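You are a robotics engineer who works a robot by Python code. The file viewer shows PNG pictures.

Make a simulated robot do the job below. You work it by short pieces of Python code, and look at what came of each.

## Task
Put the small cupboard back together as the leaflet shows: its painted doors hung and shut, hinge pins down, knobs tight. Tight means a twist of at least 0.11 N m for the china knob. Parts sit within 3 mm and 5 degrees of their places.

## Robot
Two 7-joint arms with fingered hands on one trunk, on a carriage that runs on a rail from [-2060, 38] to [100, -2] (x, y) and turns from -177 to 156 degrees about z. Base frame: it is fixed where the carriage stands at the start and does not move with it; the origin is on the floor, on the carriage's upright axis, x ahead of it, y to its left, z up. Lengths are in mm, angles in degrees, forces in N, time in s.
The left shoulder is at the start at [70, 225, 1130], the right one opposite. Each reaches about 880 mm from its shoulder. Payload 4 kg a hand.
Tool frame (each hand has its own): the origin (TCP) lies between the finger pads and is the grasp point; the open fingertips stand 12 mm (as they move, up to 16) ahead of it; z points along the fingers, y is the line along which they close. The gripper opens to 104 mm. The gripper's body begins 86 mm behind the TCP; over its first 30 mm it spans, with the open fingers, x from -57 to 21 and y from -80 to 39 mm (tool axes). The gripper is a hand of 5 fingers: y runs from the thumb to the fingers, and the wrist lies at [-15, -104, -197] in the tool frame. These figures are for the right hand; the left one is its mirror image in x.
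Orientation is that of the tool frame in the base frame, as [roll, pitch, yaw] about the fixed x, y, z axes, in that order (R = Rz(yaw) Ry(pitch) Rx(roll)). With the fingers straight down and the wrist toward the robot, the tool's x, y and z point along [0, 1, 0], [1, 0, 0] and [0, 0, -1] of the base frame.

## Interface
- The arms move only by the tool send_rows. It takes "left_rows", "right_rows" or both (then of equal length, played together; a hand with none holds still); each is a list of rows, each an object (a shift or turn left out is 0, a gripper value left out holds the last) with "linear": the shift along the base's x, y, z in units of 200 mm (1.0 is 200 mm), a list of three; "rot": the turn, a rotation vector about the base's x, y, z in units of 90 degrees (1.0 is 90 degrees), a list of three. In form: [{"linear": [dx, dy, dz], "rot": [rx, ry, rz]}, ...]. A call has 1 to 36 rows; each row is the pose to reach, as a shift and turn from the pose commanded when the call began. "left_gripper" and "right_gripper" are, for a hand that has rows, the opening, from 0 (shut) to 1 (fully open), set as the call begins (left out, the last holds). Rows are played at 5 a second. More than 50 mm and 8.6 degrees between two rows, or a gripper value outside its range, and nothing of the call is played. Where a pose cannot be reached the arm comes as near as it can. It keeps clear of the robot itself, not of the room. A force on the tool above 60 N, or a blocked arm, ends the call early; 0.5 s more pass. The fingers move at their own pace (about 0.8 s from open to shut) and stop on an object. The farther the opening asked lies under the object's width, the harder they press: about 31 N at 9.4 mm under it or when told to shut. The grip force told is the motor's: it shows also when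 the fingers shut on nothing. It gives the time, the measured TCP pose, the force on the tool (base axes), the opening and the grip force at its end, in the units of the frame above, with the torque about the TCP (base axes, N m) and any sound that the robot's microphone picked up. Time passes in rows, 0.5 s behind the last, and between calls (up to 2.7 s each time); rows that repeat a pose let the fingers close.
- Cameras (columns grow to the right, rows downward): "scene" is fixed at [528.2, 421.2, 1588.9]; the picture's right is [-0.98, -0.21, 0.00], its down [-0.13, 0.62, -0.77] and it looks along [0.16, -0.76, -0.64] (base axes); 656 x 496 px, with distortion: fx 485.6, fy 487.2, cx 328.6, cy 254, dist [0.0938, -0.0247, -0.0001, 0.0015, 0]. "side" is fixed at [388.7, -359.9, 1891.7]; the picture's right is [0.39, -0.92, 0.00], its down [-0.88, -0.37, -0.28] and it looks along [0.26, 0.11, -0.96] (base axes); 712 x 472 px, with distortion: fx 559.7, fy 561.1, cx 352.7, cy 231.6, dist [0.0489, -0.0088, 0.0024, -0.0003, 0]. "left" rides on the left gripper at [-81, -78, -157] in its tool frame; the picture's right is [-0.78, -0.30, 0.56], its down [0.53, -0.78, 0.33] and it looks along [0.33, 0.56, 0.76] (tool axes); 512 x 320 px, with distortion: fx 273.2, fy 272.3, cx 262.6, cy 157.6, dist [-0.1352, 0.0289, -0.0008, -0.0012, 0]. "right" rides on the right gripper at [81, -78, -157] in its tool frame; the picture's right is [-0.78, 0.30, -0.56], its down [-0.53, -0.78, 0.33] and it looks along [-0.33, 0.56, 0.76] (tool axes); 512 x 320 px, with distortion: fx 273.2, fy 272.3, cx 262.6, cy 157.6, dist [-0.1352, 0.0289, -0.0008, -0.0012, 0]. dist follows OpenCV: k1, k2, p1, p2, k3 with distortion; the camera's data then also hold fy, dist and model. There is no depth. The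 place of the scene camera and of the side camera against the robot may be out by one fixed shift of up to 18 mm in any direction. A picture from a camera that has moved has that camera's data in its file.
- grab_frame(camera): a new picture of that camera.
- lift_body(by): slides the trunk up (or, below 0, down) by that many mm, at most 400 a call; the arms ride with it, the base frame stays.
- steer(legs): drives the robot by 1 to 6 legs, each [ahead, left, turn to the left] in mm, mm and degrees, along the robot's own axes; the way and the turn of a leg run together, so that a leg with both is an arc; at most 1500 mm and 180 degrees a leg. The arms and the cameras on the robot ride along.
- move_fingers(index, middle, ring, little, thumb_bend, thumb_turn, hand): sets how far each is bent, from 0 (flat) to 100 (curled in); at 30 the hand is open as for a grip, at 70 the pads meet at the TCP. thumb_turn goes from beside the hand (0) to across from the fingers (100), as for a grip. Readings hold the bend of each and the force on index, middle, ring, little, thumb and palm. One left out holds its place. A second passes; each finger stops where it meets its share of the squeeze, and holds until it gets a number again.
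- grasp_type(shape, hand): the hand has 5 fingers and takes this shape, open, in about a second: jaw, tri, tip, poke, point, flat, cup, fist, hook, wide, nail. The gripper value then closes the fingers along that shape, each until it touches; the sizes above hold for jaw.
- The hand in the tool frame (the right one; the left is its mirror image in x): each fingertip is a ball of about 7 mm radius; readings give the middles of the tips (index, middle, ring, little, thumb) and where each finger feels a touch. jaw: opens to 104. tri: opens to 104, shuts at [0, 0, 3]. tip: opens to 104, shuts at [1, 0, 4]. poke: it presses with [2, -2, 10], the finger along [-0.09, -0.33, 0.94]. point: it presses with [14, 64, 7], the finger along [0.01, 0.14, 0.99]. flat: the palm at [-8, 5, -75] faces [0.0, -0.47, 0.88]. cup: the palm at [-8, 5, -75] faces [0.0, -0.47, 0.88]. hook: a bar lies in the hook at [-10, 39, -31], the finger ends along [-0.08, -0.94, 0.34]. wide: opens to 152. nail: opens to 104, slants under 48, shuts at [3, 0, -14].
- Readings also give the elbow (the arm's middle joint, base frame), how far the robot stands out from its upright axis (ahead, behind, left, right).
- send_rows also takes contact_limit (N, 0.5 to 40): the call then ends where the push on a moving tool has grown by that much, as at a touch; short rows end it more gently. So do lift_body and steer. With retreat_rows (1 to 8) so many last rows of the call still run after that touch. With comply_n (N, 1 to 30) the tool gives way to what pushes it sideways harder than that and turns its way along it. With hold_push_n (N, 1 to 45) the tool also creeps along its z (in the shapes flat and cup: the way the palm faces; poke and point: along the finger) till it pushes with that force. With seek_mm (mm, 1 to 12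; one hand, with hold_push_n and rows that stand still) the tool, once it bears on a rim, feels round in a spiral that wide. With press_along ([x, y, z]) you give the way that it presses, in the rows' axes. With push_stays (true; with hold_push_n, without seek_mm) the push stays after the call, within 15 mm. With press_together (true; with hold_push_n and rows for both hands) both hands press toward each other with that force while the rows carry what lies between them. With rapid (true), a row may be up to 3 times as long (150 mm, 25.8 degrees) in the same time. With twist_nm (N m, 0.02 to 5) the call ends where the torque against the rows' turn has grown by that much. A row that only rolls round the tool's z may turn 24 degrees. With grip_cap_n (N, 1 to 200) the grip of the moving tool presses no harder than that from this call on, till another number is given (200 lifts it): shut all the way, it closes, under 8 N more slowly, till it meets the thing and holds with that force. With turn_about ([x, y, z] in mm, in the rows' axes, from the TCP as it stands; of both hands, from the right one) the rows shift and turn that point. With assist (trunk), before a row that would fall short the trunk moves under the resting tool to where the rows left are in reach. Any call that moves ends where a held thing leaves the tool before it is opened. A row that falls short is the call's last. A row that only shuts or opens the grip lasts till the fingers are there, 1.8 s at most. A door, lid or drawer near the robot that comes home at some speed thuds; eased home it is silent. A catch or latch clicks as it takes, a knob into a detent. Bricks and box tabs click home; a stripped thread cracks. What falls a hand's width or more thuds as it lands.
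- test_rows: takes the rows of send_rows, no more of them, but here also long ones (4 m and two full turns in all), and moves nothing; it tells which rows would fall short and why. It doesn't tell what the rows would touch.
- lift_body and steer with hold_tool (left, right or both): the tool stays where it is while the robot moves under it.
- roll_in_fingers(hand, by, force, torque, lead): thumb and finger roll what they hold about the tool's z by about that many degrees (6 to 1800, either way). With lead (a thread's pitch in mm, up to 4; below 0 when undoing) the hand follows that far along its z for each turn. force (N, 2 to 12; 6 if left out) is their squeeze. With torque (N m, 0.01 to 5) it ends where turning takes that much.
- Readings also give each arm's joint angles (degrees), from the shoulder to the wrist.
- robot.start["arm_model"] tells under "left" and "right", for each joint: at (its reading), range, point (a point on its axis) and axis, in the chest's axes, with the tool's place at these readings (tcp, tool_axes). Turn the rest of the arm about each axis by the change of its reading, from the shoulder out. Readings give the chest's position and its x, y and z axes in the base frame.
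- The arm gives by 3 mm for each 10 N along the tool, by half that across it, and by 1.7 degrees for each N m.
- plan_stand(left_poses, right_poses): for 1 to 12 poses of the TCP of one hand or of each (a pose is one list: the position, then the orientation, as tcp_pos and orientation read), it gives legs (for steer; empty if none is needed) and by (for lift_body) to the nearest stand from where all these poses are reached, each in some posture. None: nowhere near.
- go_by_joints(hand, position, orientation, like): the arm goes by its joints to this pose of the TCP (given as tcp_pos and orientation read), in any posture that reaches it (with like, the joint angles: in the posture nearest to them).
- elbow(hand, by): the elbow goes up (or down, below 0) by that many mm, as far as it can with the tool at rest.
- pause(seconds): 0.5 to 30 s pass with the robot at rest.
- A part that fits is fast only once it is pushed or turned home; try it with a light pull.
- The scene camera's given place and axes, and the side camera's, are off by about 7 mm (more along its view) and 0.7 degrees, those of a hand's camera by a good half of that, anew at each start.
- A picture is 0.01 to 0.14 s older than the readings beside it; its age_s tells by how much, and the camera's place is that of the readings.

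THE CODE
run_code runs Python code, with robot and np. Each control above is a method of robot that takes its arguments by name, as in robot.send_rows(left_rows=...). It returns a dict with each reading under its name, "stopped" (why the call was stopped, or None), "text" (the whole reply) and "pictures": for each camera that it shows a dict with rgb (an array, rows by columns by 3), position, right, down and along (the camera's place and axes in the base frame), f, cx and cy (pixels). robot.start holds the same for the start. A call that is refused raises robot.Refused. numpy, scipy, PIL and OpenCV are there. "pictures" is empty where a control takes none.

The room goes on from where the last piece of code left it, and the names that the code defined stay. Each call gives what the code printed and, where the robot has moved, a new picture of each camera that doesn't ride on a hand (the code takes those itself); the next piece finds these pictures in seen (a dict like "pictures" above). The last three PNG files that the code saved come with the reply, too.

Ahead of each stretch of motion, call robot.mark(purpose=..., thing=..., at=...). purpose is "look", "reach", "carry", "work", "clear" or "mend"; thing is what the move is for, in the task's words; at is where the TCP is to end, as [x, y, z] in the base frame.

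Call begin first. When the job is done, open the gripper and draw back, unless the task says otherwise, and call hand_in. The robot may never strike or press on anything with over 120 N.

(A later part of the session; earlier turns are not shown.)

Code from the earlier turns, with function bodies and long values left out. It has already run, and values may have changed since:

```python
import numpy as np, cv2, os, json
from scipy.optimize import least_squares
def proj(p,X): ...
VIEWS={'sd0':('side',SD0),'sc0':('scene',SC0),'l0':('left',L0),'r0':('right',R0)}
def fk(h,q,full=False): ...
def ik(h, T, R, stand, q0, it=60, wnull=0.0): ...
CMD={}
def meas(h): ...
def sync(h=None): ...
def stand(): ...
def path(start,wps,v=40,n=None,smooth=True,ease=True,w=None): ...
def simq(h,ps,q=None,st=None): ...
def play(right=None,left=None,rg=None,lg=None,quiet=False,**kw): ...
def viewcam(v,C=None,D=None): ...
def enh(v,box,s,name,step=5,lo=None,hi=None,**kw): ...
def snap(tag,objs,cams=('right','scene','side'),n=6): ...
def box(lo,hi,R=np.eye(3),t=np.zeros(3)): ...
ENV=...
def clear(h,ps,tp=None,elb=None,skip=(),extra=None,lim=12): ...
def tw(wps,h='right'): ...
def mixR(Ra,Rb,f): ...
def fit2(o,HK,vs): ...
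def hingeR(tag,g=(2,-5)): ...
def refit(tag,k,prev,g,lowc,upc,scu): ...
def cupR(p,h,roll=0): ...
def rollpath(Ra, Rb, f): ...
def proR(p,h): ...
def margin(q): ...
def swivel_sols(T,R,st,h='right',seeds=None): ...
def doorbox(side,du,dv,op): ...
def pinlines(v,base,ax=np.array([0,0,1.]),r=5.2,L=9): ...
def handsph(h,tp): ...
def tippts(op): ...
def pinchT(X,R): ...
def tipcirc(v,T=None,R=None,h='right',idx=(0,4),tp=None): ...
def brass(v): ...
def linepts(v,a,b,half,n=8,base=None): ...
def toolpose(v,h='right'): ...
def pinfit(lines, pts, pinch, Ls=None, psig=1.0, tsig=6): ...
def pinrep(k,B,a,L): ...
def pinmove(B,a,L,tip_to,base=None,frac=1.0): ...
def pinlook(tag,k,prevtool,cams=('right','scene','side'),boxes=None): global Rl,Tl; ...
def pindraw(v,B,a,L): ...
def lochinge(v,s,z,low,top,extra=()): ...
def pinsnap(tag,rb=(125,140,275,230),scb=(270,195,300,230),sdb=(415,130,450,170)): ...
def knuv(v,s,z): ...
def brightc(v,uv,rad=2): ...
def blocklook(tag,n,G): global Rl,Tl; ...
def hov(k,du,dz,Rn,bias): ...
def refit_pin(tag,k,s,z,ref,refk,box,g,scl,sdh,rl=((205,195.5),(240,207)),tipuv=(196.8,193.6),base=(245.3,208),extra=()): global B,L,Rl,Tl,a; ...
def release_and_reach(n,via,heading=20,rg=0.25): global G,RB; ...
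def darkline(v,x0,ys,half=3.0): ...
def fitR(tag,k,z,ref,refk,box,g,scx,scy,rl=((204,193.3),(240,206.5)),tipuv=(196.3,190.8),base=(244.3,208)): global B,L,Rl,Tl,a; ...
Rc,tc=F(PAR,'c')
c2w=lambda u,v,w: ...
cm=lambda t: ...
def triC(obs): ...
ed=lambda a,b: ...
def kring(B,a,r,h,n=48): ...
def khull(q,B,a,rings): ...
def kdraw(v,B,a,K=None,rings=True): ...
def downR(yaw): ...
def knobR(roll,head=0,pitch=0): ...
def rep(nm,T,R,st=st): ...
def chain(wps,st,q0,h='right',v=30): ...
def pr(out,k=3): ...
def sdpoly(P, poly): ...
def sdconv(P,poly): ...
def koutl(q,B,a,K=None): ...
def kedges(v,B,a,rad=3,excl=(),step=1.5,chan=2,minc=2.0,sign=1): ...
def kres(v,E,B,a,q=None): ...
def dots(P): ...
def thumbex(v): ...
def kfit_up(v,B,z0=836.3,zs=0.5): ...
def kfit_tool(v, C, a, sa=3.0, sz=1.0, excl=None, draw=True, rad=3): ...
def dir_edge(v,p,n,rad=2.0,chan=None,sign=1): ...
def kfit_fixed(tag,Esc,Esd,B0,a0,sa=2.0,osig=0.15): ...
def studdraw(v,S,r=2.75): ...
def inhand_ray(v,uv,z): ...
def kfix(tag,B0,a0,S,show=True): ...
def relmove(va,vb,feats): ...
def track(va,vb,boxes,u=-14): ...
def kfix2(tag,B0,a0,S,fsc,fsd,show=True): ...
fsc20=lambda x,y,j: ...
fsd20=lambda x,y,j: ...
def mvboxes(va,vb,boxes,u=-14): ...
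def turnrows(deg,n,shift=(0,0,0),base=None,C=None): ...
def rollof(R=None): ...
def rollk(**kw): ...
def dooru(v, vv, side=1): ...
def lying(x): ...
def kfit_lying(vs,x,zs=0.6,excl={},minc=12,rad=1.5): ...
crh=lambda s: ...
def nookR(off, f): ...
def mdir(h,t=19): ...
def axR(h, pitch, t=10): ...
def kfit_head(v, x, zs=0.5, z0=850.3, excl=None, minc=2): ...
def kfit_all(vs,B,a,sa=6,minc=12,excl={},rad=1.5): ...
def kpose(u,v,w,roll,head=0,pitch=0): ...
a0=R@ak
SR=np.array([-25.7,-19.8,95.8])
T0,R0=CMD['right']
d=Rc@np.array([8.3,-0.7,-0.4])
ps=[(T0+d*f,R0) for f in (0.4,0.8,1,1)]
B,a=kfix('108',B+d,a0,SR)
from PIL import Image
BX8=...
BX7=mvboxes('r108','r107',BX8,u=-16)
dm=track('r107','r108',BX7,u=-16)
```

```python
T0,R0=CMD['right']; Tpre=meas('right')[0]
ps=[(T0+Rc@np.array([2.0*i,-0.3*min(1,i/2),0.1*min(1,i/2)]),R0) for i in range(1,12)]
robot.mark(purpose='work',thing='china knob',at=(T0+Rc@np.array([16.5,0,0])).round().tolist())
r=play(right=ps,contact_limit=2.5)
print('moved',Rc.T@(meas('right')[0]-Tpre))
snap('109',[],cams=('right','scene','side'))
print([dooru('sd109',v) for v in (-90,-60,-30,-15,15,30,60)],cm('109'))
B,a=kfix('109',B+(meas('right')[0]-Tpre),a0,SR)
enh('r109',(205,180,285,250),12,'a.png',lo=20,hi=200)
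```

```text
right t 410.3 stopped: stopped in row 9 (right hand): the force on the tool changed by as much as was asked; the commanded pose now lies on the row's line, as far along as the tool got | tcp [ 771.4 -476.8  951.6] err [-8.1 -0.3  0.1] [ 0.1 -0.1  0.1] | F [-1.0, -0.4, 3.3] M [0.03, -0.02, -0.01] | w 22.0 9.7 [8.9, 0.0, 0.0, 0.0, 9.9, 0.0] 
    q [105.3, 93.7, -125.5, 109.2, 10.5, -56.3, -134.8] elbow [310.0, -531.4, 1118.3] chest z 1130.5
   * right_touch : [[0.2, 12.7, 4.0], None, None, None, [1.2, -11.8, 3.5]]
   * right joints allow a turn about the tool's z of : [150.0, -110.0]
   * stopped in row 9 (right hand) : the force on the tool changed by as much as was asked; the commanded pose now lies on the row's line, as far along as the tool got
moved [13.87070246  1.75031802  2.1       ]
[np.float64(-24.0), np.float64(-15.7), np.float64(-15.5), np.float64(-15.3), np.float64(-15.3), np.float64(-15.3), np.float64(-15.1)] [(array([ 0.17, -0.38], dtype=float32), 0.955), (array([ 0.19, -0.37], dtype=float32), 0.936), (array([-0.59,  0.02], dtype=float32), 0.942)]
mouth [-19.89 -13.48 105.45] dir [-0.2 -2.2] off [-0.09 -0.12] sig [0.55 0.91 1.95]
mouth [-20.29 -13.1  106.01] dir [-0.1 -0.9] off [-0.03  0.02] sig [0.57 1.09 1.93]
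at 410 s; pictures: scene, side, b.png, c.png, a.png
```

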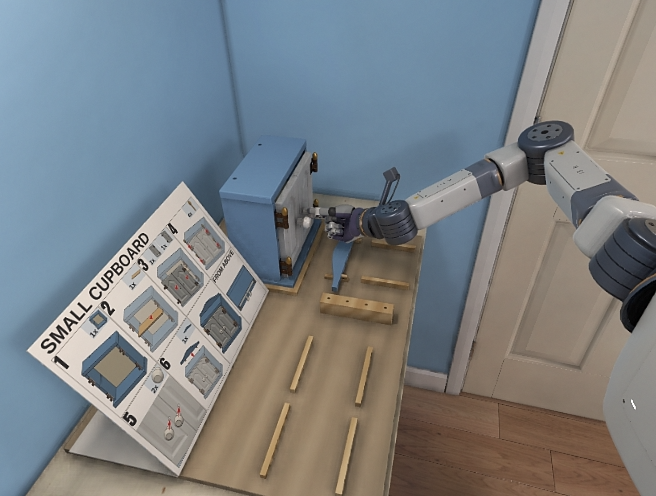

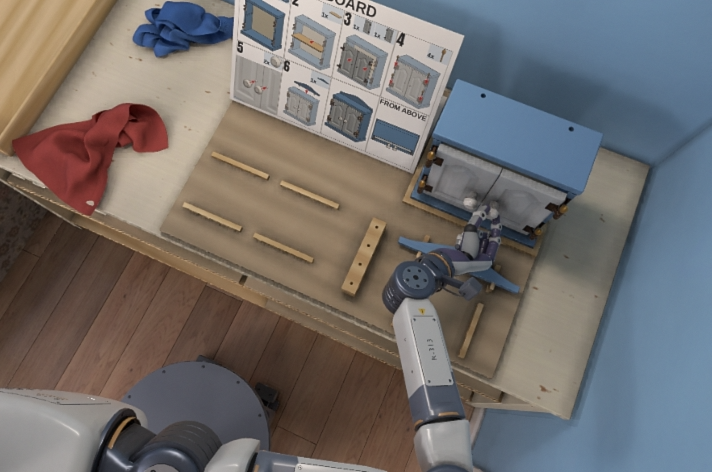

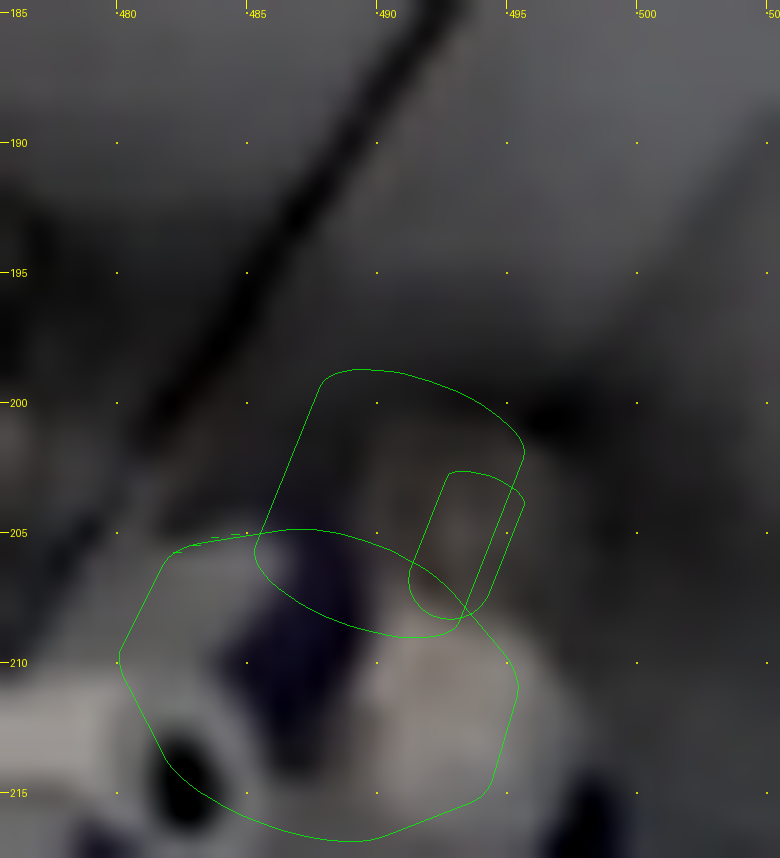

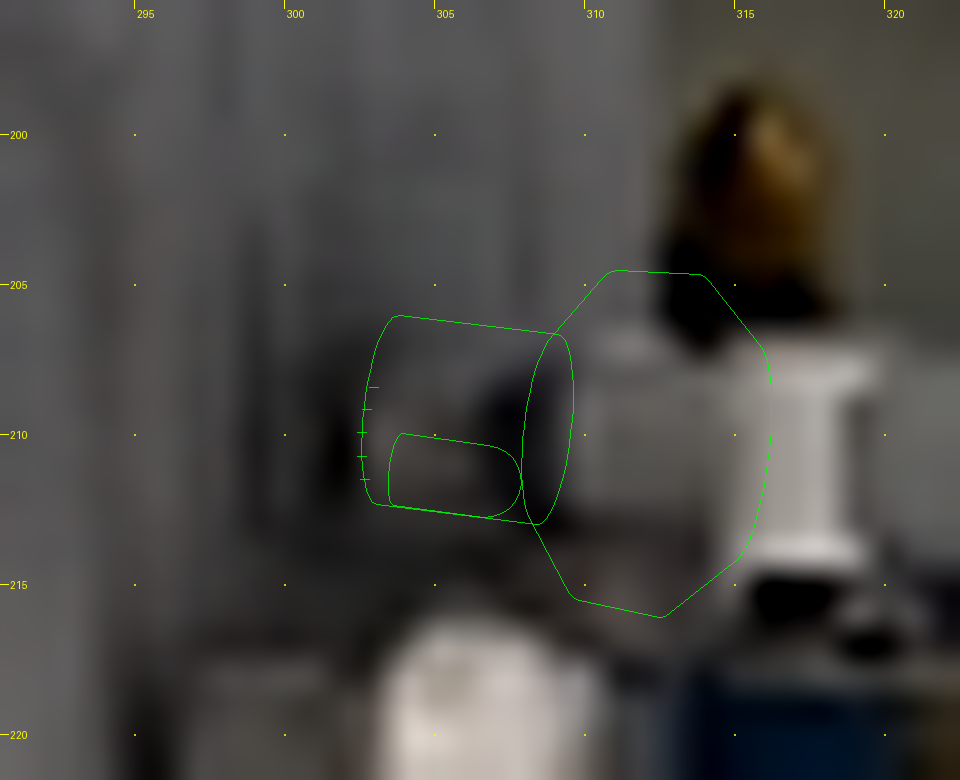

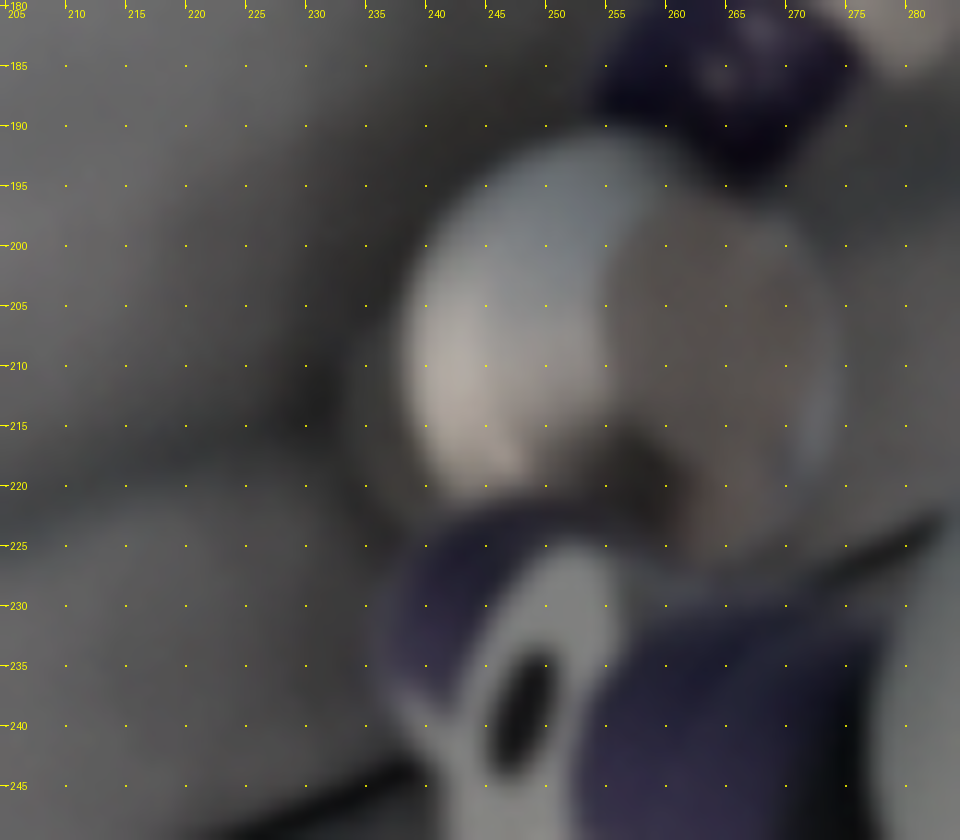

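```python
BXs=[(238,112,275,132),(52,100,100,132),(96,100,142,128),(14,116,52,146)]
for bx in BXs:
    pass
dm=track('r108','r109',[(56,104,100,130),(98,100,142,126),(222,94,272,114),(164,298,190,318)],u=-19); print(Rc.T@dm)
Image.fromarray(VIEWS['r109'][1]['rgb']).resize((1024,640),Image.BICUBIC).save('a.png')
Bn=c2w(-16.1,-19.8,95.8); an=-Rc[:,0]
m=proj(viewcam('sc109'),Bn)[0].astype(int); n=proj(viewcam('sd109'),Bn)[0].astype(int)
enh('sd109',(n[0]-15,n[1]-15,n[0]+15,n[1]+18),26,'b.png',lo=30,hi=150,lines=koutl(viewcam('sd109'),Bn,an))
enh('sc109',(m[0]-12,m[1]-13,m[0]+20,m[1]+13),30,'c.png',lo=30,hi=150,lines=koutl(viewcam('sc109'),Bn,an))
```

```text
res [ 0.7 -0.  -0.4  0.  -0.3 -0.3  0.1  0.2]
[10.77208679  0.59581293  1.46405405]
at 410 s; pictures: a.png, b.png, c.png
```

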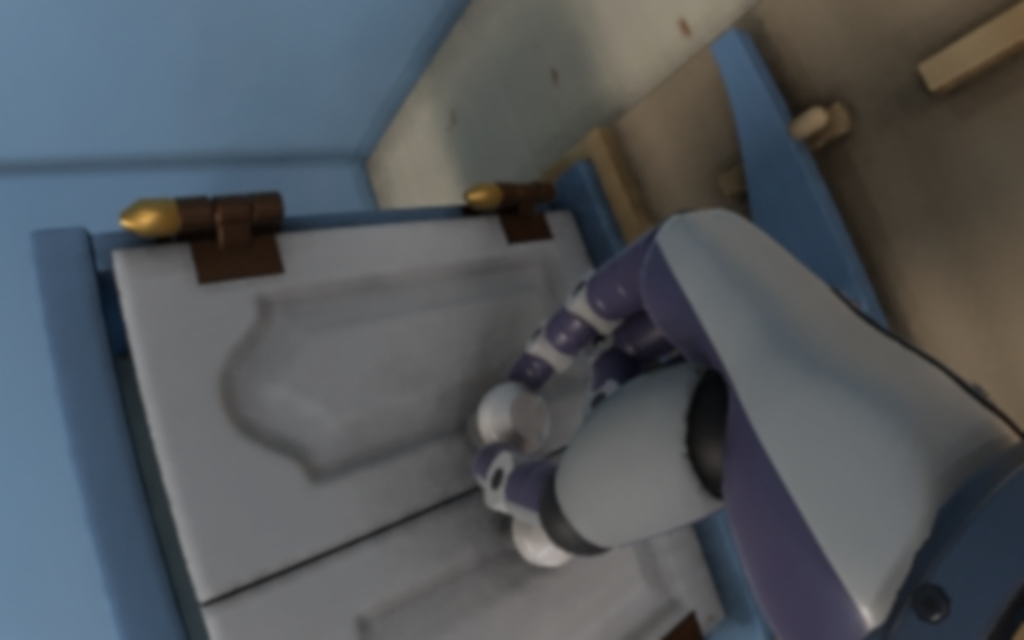

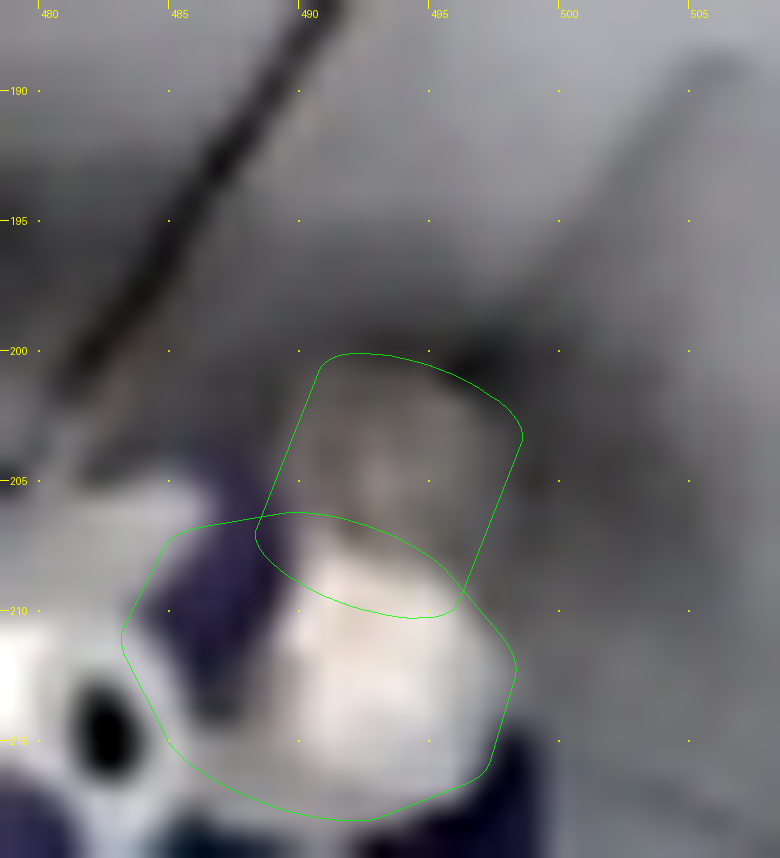

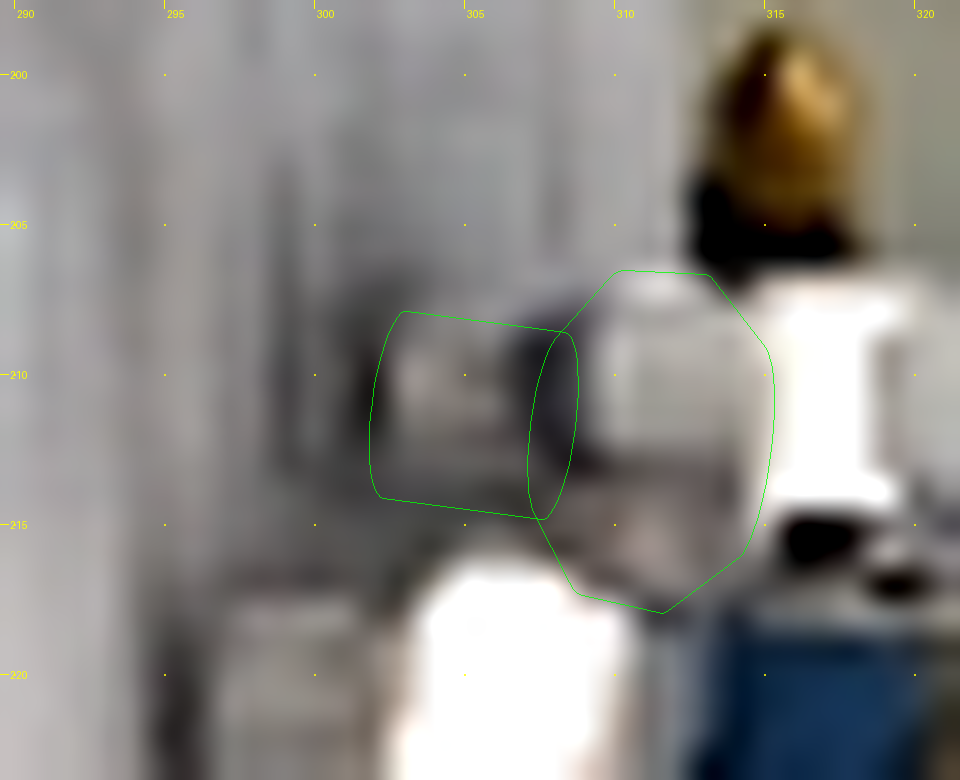

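```python
Tpre=meas('right')[0]
ps=turnrows(85,10,shift=(0,0,0)); ps=[(T+np.array([0,0,1.0])*min(1,(i+1)/2),R) for i,(T,R) in enumerate(ps)]
print(tw(ps))
robot.mark(purpose='work',thing='china knob',at=ps[-1][0].round().tolist())
r=play(right=ps,hold_push_n=2.5,twist_nm=0.16)
print('moved',Rc.T@(meas('right')[0]-Tpre),'roll',rollof())
snap('110',[],cams=('right','scene','side'))
print([dooru('sd110',v) for v in (-60,-30,-15,15,30,60)],cm('110'))
Bn=c2w(-14,-19.8,95.8); an=-Rc[:,0]
m=proj(viewcam('sc110'),Bn)[0].astype(int); n=proj(viewcam('sd110'),Bn)[0].astype(int)
enh('sd110',(n[0]-15,n[1]-15,n[0]+15,n[1]+18),26,'b.png',lo=30,hi=170,lines=koutl(viewcam('sd110'),Bn,an))
enh('sc110',(m[0]-12,m[1]-13,m[0]+20,m[1]+13),30,'c.png',lo=30,hi=170,lines=koutl(viewcam('sc110'),Bn,an))
enh('r110',(205,170,295,260),10,'a.png',lo=20,hi=200)
```

```text
every row is in reach
right t 413.1 stopped: stopped in row 10 (right hand): the held thing left the tool; the commanded pose is now the measured one | tcp [ 749.6 -489.7  896.5] err [-21.8 -12.9 -56.3] [-5.5  6.5 -0.8] | F [-0.6, -0.9, 0.2] M [-0.01, 0.01, 0.01] | w 14.0 9.4 [0.0, 0.0, 0.0, 0.0, 0.0, 0.0] 
    q [136.4, 111.0, -139.6, 92.0, 102.4, -35.9, -170.9] elbow [244.3, -533.2, 1041.7] chest z 1131.0
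   * right joints allow a turn about the tool's z of : [0.0, -190.0]
   * stopped in row 10 (right hand) : the held thing left the tool; the commanded pose is now the measured one
moved [-21.56392218 -13.29087131 -55.1       ] roll 124.66537771025496
[np.float64(-13.9), np.float64(-13.3), np.float64(-12.9), np.float64(-15.1), np.float64(-15.0), np.float64(-14.9)] [(array([ 0.13, -0.41], dtype=float32), 0.943), (array([ 0.12, -0.36], dtype=float32), 0.96), (array([-0.37, -0.05], dtype=float32), 0.975)]
at 413 s; pictures: scene, side, b.png, c.png, a.png
```

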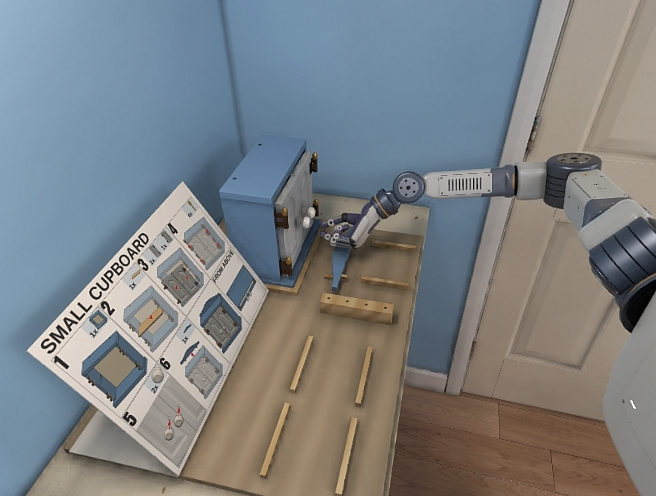

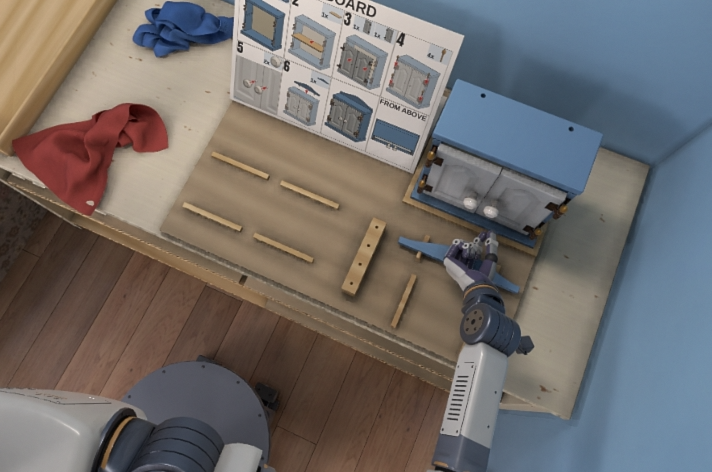

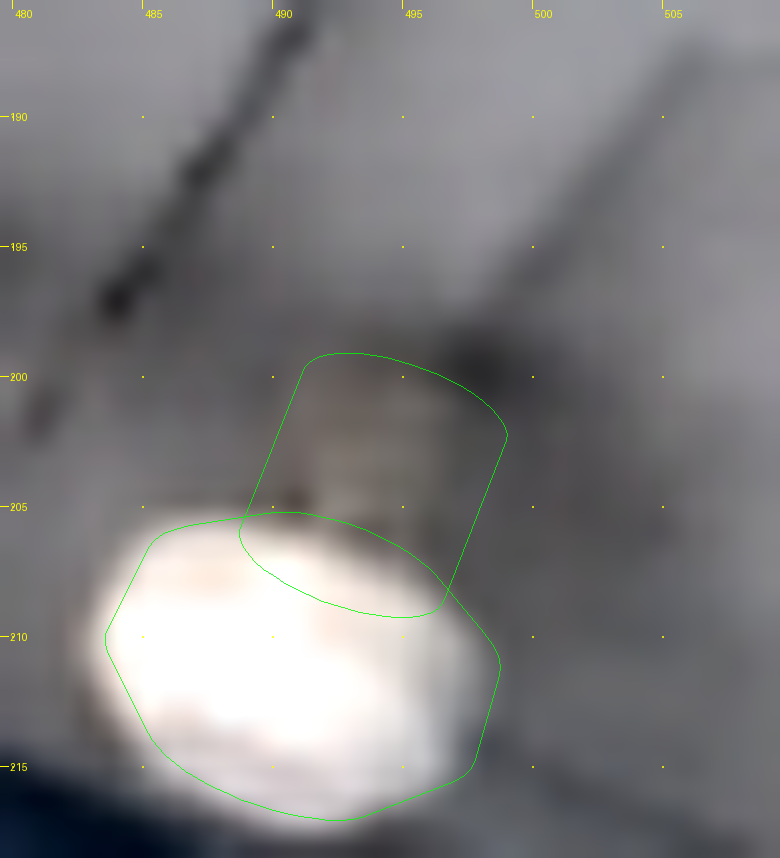

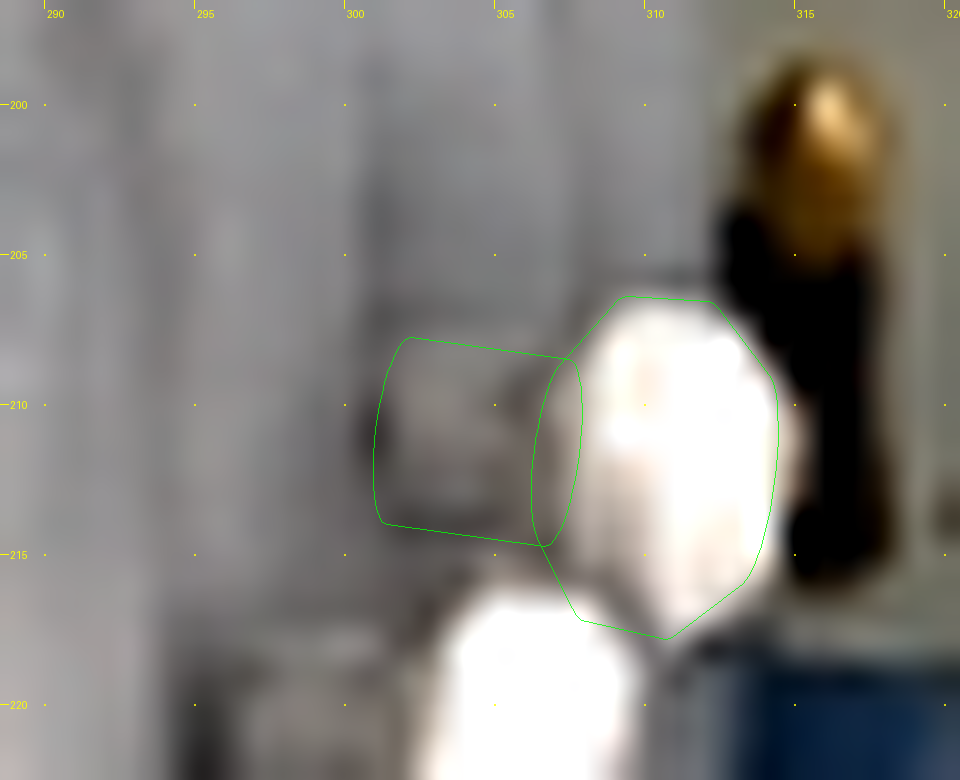

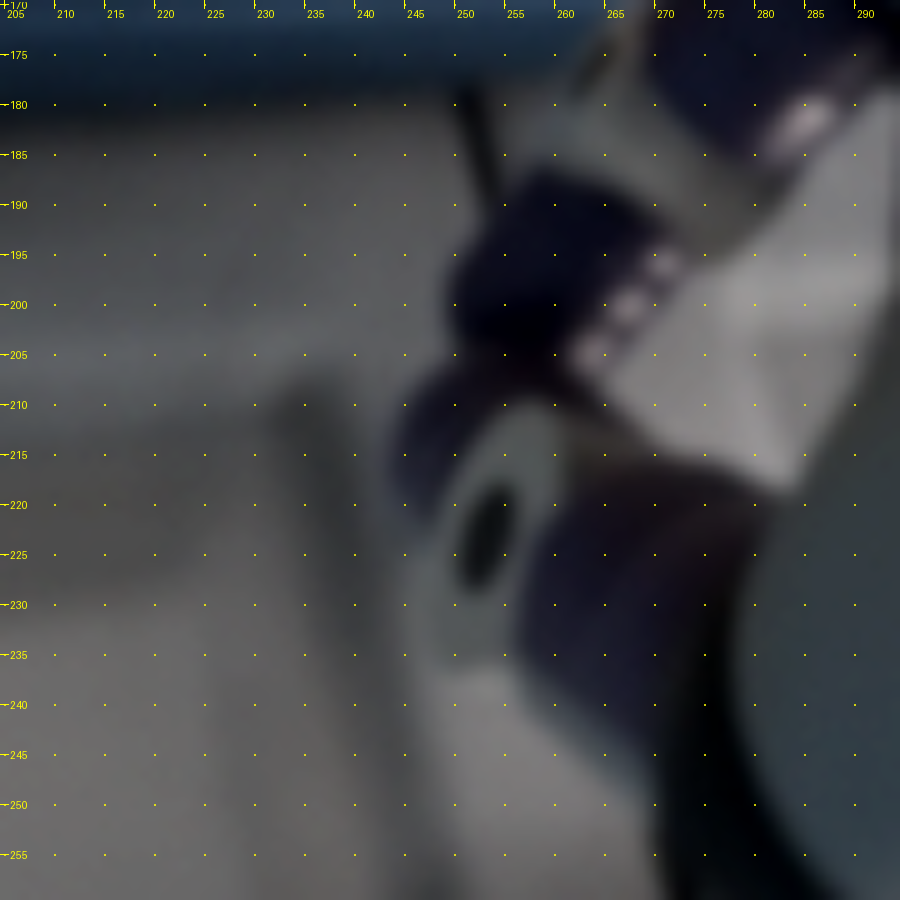

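```python
print([ (j['range']) for j in robot.start['arm_model']['right']['joints']] if 'joints' in robot.start['arm_model']['right'] else robot.start['arm_model']['right'])
print(r['text'][:1500])
A=VIEWS['sd109'][1]['rgb'].astype(float); Bb=VIEWS['sd110'][1]['rgb'].astype(float); C0=VIEWS['sd107'][1]['rgb'].astype(float)
im=np.concatenate([C0[130:340,380:600],Bb[130:340,380:600]],1).astype(np.uint8); Image.fromarray(im).resize((1320,630),Image.BICUBIC).save('a.png')
Image.fromarray(VIEWS['r110'][1]['rgb']).resize((1024,640),Image.BICUBIC).save('b.png')
print(clear('right',[meas('right')],lim=30))
```

```text
{'at': [15.24, 100.44, 19.29, 107.56, 98.42, -84.46, 20.82], 'range': [[-66.0, 170.0], [-23.0, 147.0], [-147.0, 147.0], [2.0, 144.0], [-164.0, 164.0], [-115.0, 115.0], [-172.0, 172.0]], 'point': [[70.0, -155.0, 0.0], [70.0, -225.0, 0.0], [65.1, -325.3, 17.8], [70.3, -558.2, 70.7], [156.4, -540.4, 126.8], [330.7, -463.4, 231.8], [363.8, -463.4, 187.9]], 'axis': [[0.0, -1.0, 0.0], [-0.9648, 0.0, -0.2628], [-0.0476, -0.9835, 0.1748], [-0.5628, 0.171, 0.8087], [0.8012, 0.3538, 0.4827], [0.2838, -0.9347, 0.2141], [0.6018, -0.0002, -0.7986]], 'slides': [False, False, False, False, False, False, False], 'tcp': [435.2, -448.4, 34.6], 'tool_axes': [[0.0001, 1.0, -0.0001], [1.0, -0.0001, 0.0], [0.0, -0.0001, -1.0]]}
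time: 413.1
left_tcp_pos: [500.7, 431.4, 1081.6]
left_orientation: [165.1, 0.0, 109.8]
left_ft_force: [-1.0, -0.1, -0.4]
left_moment: [-0.02, 0.0, -0.01]
left_grip_width: 103.8
left_grip_force: 0.1
left_shape: jaw
left_bend: [30.0, 30.0, 30.0, 30.0, 30.0, 97.0]
left_finger forces: [0.1, 0.0, 0.0, 0.1, 0.0, 0.0]
left_fingertips: [[-6.5, 58.1, 2.8], [11.1, 58.6, 3.6], [28.5, 60.3, 0.5], [42.9, 57.0, -19.2], [-0.1, -59.3, 2.3]]
left_joint angles: [96.0, 78.5, -72.7, 130.3, 62.6, -78.2, 57.5]
left_elbow: [108.4, 570.7, 1149.4]
right_tcp_pos: [749.6, -489.7, 896.5]
right_orientation: [-97.6, 34.2, -96.3]
right_ft_force: [-0.6, -0.9, 0.2]
right_moment: [-0.01, 0.01, 0.01]
right_grip_width: 14.0
right_grip_force: 9.4
right_shape: tip
right_bend: [71.0, 100.0, 100.0, 100.0, 66.0, 100.0]
right_finger forces: [0.0, 0.0, 0.0, 0.0, 0.0, 0.0]
right_fingertips: [[2.6, 5.8, 0.9], [-7.1, -3.0, -57.9], [-26.1, -3.3, -66.0], [-37.1, -5.0, -70.2], [1.9, -6.3, -0.1]]
right_joint angles: [136.4, 111.0, -139.6, 92.0, 102.4, -35.9, -170.9]
right_elbow: [244.3, -533.2, 1041.7]
right joints allow a turn about the tool's z of: [0.0, -190.0]
trunk travel left (down, up): [-627.0, 313.0]
robot x, y, heading: [96.7, -4.4, 14.7]
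stands out: [570.0, 2322.0, 772.0, 684.0]
chest position: [97.7, -2.4, 1131.0]
chest axes: [[0.9668, 0.2554, 0.0011], [-0.2554, 0.9668, 0.0001], [-0.0011, -0.0004, 1.0]]
stopped in row 10 (right hand): the held thing left the tool; the commanded pose is now the measured one
{'board': (22.9, 'idx', 0), 'crest3': (20.0, 'idx', 0), 'crest4': (3.9, 'idx', 0), 'crest5': (-0.1, 'idx', 0), 'crest6': (5.1, 'idx', 0), 'crest7': (20.8, 'mid', 0)}
at 413 s; pictures: a.png, b.png
```

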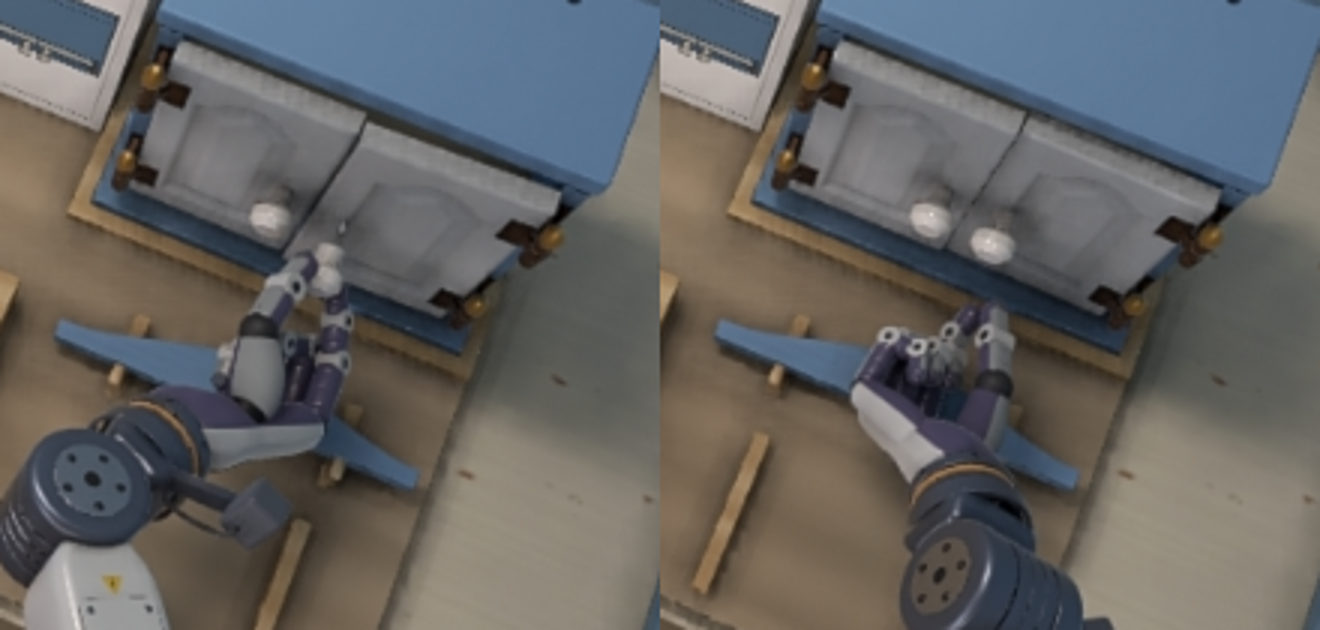

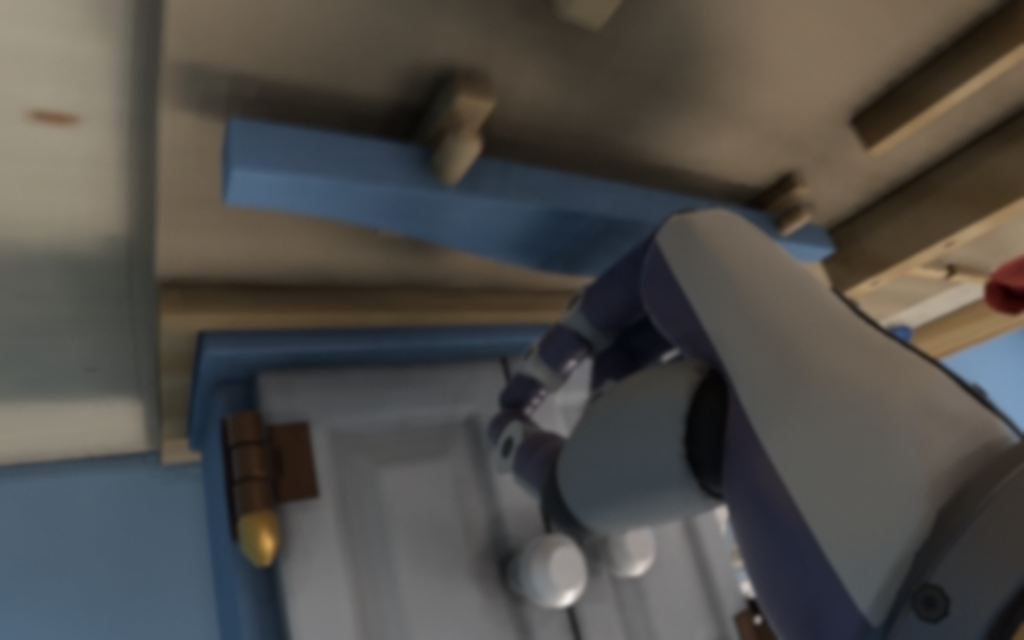

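```python
def q_for_elbow(T,R,zs,q0):
    # walk the swivel and list solutions
    out=[]; q=np.array(q0,float); q,e,P=ik('right',T,R,stand(),q)
    for sgn in (1,-1):
        qq=q.copy()
        for i in range(30):
            t,r_,P_,A=fk('right',qq,True); J=np.vstack([np.cross(A,t-P_).T/300,A.T]); nv=np.linalg.svd(J)[2][-1]; nv*=np.sign(nv[0])*sgn
            qq,e,P=ik('right',T,R,stand(),qq+nv*6)
            if e>1: break
            out.append((P[3][2],qq.copy()))
    out.sort(key=lambda a:a[0]); Z=np.array([o[0] for o in out])
    return [(int(out[np.abs(Z-z).argmin()][0]),out[np.abs(Z-z).argmin()][1].round().astype(int).tolist()) for z in zs]
for roll in (45,60,75,90,105):
    T,R=kpose(-14.5,-19.8,95.8,roll); print(roll,q_for_elbow(T,R,(1000,1050,1110),[105,94,-125,109,10+roll-45,-45,-140]))
ENV['knobR']=ENV['knobL']
print(ENV['knobL'])
```

```text
45 [(1109, [127, 94, -146, 109, 11, -57, -137]), (1109, [127, 94, -146, 109, 11, -57, -137]), (1109, [127, 94, -146, 109, 11, -57, -137])]
60 [(1087, [135, 99, -146, 108, 24, -51, -141]), (1087, [135, 99, -146, 108, 24, -51, -141]), (1108, [116, 97, -131, 108, 23, -49, -136])]
75 [(1060, [142, 105, -146, 106, 38, -47, -148]), (1060, [142, 105, -146, 106, 38, -47, -148]), (1105, [114, 99, -125, 106, 37, -41, -138])]
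90 [(1027, [150, 111, -146, 103, 54, -46, -156]), (1048, [143, 108, -143, 103, 55, -43, -153]), (1110, [107, 100, -117, 103, 55, -33, -142])]
105 [(992, [158, 117, -145, 99, 68, -48, -164]), (1048, [141, 108, -139, 99, 74, -38, -158]), (1111, [104, 101, -114, 99, 78, -26, -153])]
(array([[ 0.99983752,  0.01802602,  0.        ],
       [-0.01802602,  0.99983752, -0.        ],
       [-0.        ,  0.        ,  1.        ]]), array([ 784.35760832, -436.48563682,  951.46217756]), array([15., 13., 13.]))
at 413 s; pictures: none, as the robot has not moved
```

```python
ENV['knobR']=box([-43,-19.8-13,95.8-13],[-11,-19.8+13,95.8+13],Rc,tc)
sync('right'); T0,R0=CMD['right']
Tg,Rg=kpose(-38.5,-19.8,95.8,70)
wps=[(T0+[-1,2,20],mixR(R0,Rg,0.3)),(Tg,Rg)]
ps=path(CMD['right'],wps,v=20,w=7); o=simq('right',ps); pr(o,2); print(len(ps),tw(ps))
print(clear('right',ps[1:],elb=[x[2][3] for x in o][1:]))
robot.mark(purpose='mend',thing='china knob',at=Tg.round().tolist())
r=play(right=ps,contact_limit=None) if False else play(right=ps)
snap('111',[],cams=('right','scene','side'))
Image.fromarray(VIEWS['r111'][1]['rgb']).resize((1024,640),Image.BICUBIC).save('b.png')
Bn=c2w(-14.5,-19.8,95.8); an=-Rc[:,0]
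enh('r111',(195,170,285,260),10,'a.png',lo=20,hi=200,lines=koutl(viewcam('r111'),Bn,an))
```

```text
0 [132, 109, -137, 94, 99, -33, -168] 0.0 [244, -536, 1056]
   2 [118, 106, -127, 99, 83, -31, -158] 0.0 [245, -541, 1085]
   4 [108, 104, -119, 104, 63, -32, -146] 0.0 [249, -542, 1102]
   6 [102, 103, -114, 108, 45, -37, -138] 0.0 [256, -543, 1111]
   8 [96, 101, -111, 111, 32, -42, -134] 0.0 [263, -542, 1119]
   9 [94, 101, -109, 111, 30, -43, -133] 0.0 [265, -542, 1122]
10 every row is in reach
{'crest4': (9.5, 'idx', 0), 'crest5': (8.8, 'idx', 0), 'knobR': (11.0, 'idx', 7)}
right t 415.8 stopped: None | tcp [ 747.8 -480.1  952.5] err [-0.9 -4.5  0.8] [ 0.1  0.2 -0.2] | F [0.1, -0.1, 0.1] M [-0.01, 0.04, 0.04] | w 0.2 10.2 [0.1, 0.0, 0.0, 0.1, 0.0, 0.0] 
    q [107.8, 102.8, -119.4, 111.3, 32.2, -44.6, -138.5] elbow [259.1, -540.7, 1101.6] chest z 1129.4
   * right joints allow a turn about the tool's z of : [50.0, -130.0]
at 416 s; pictures: scene, side, b.png, a.png
```

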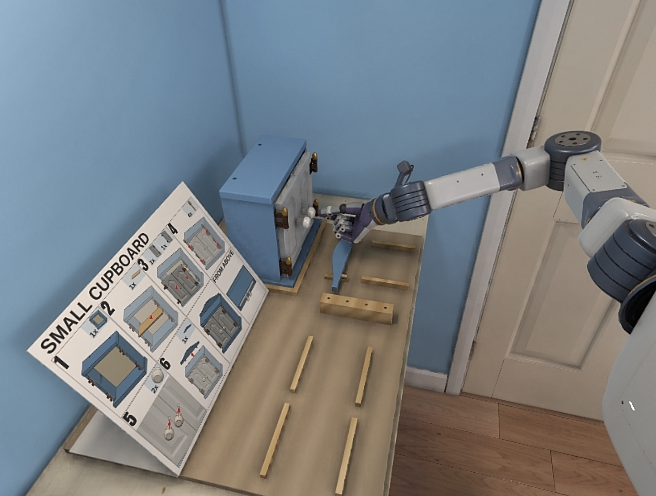

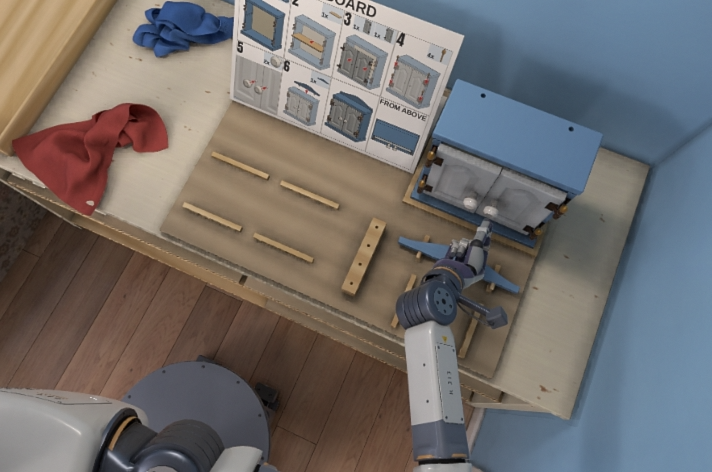

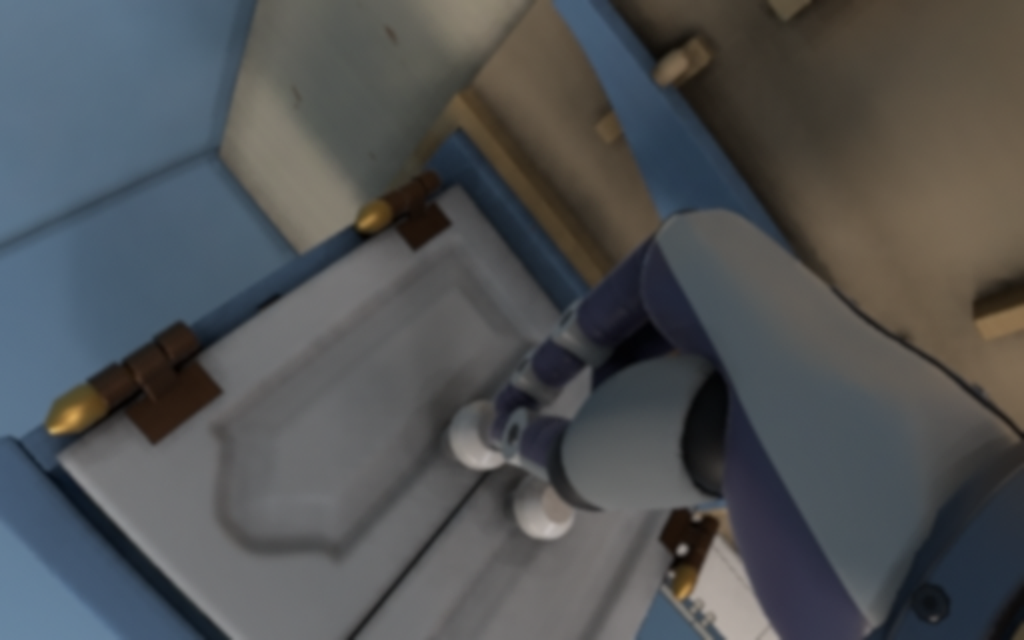

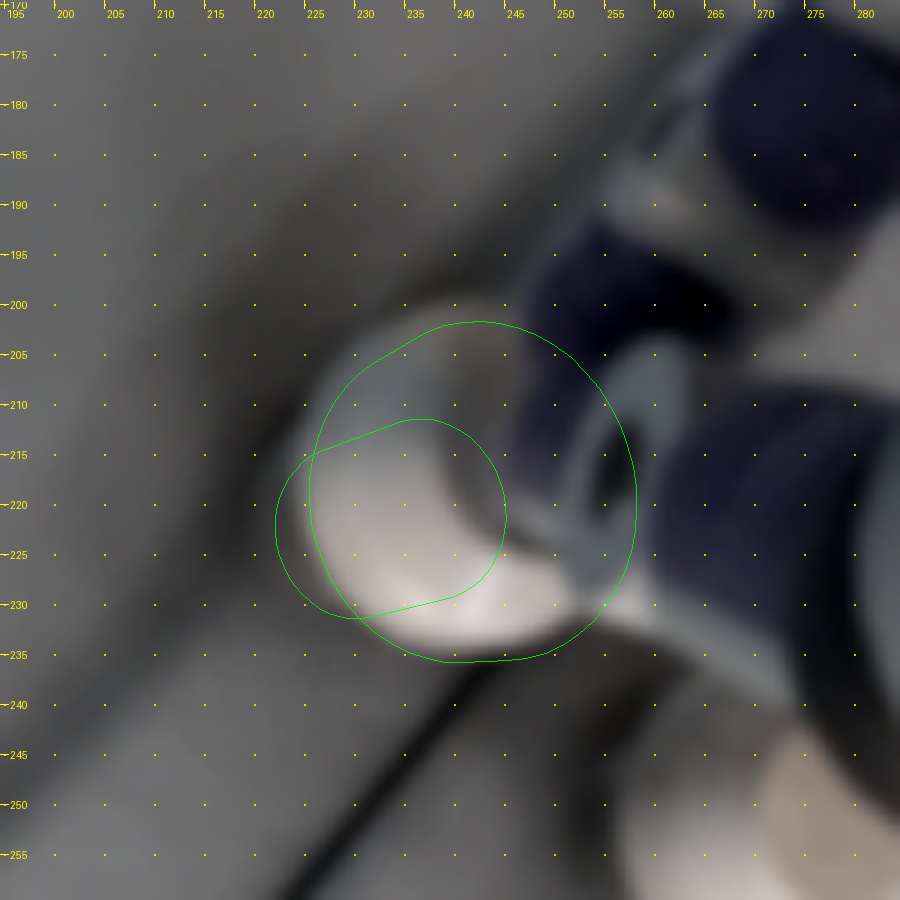

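```python
v='r111'; Tl,Rl=toolpose(v); Bn=c2w(-14.5,-19.8,95.8)
def kfit_lat(v,Bn,an,flt):
    B=Bn.copy()
    for it in range(3):
        E=kedges(v,B,an,rad=3 if it==0 else 1.5,chan=0); E=E[(E[:,2]==1)&flt(E[:,0],E[:,1])]
        s=least_squares(lambda x:np.r_[(kres(v,E,Bn+Rc@np.r_[0,x[:2]],an)-x[2])/0.5,(x[2]-0.25)/0.3],np.zeros(3),loss='soft_l1'); B=Bn+Rc@np.r_[0,s.x[:2]]
    return B,E,s.x
B,E,x=kfit_lat(v,Bn,an,lambda x,y:(x<244)|(y>232)&(x<250)); print(x)
print('band in tool',Rl.T@(B+19.8*an-Tl),' in cup axes',Rc.T@(B+19.8*an-Tl))
enh(v,(195,170,285,260),10,'a.png',lo=20,hi=200,lines=koutl(viewcam(v),B,an)+dots(E))
Bf,af=kfix2('110',Bn,an,np.array([-20,-19.8,95.8]),lambda x,y,j:(j==1)&(x>8),lambda x,y,j:(j==1))
```

```text
[-1.55480995 -0.48783145  0.2714042 ]
band in tool [-1.99717988 -0.34778442 28.46594436]  in cup axes [28.47069047  1.91114926 -0.43239181]
mouth [-15.27 -19.27  95.03] dir [-1.3 -3.5] off [-0.09 -0.04] sig [0.19 0.48 0.7 ]
mouth [-15.58 -19.29  94.51] dir [-2.1 -5.6] off [-0.16 -0.18] sig [0.24 0.52 0.79]
at 416 s; pictures: a.png, b.png, c.png
```

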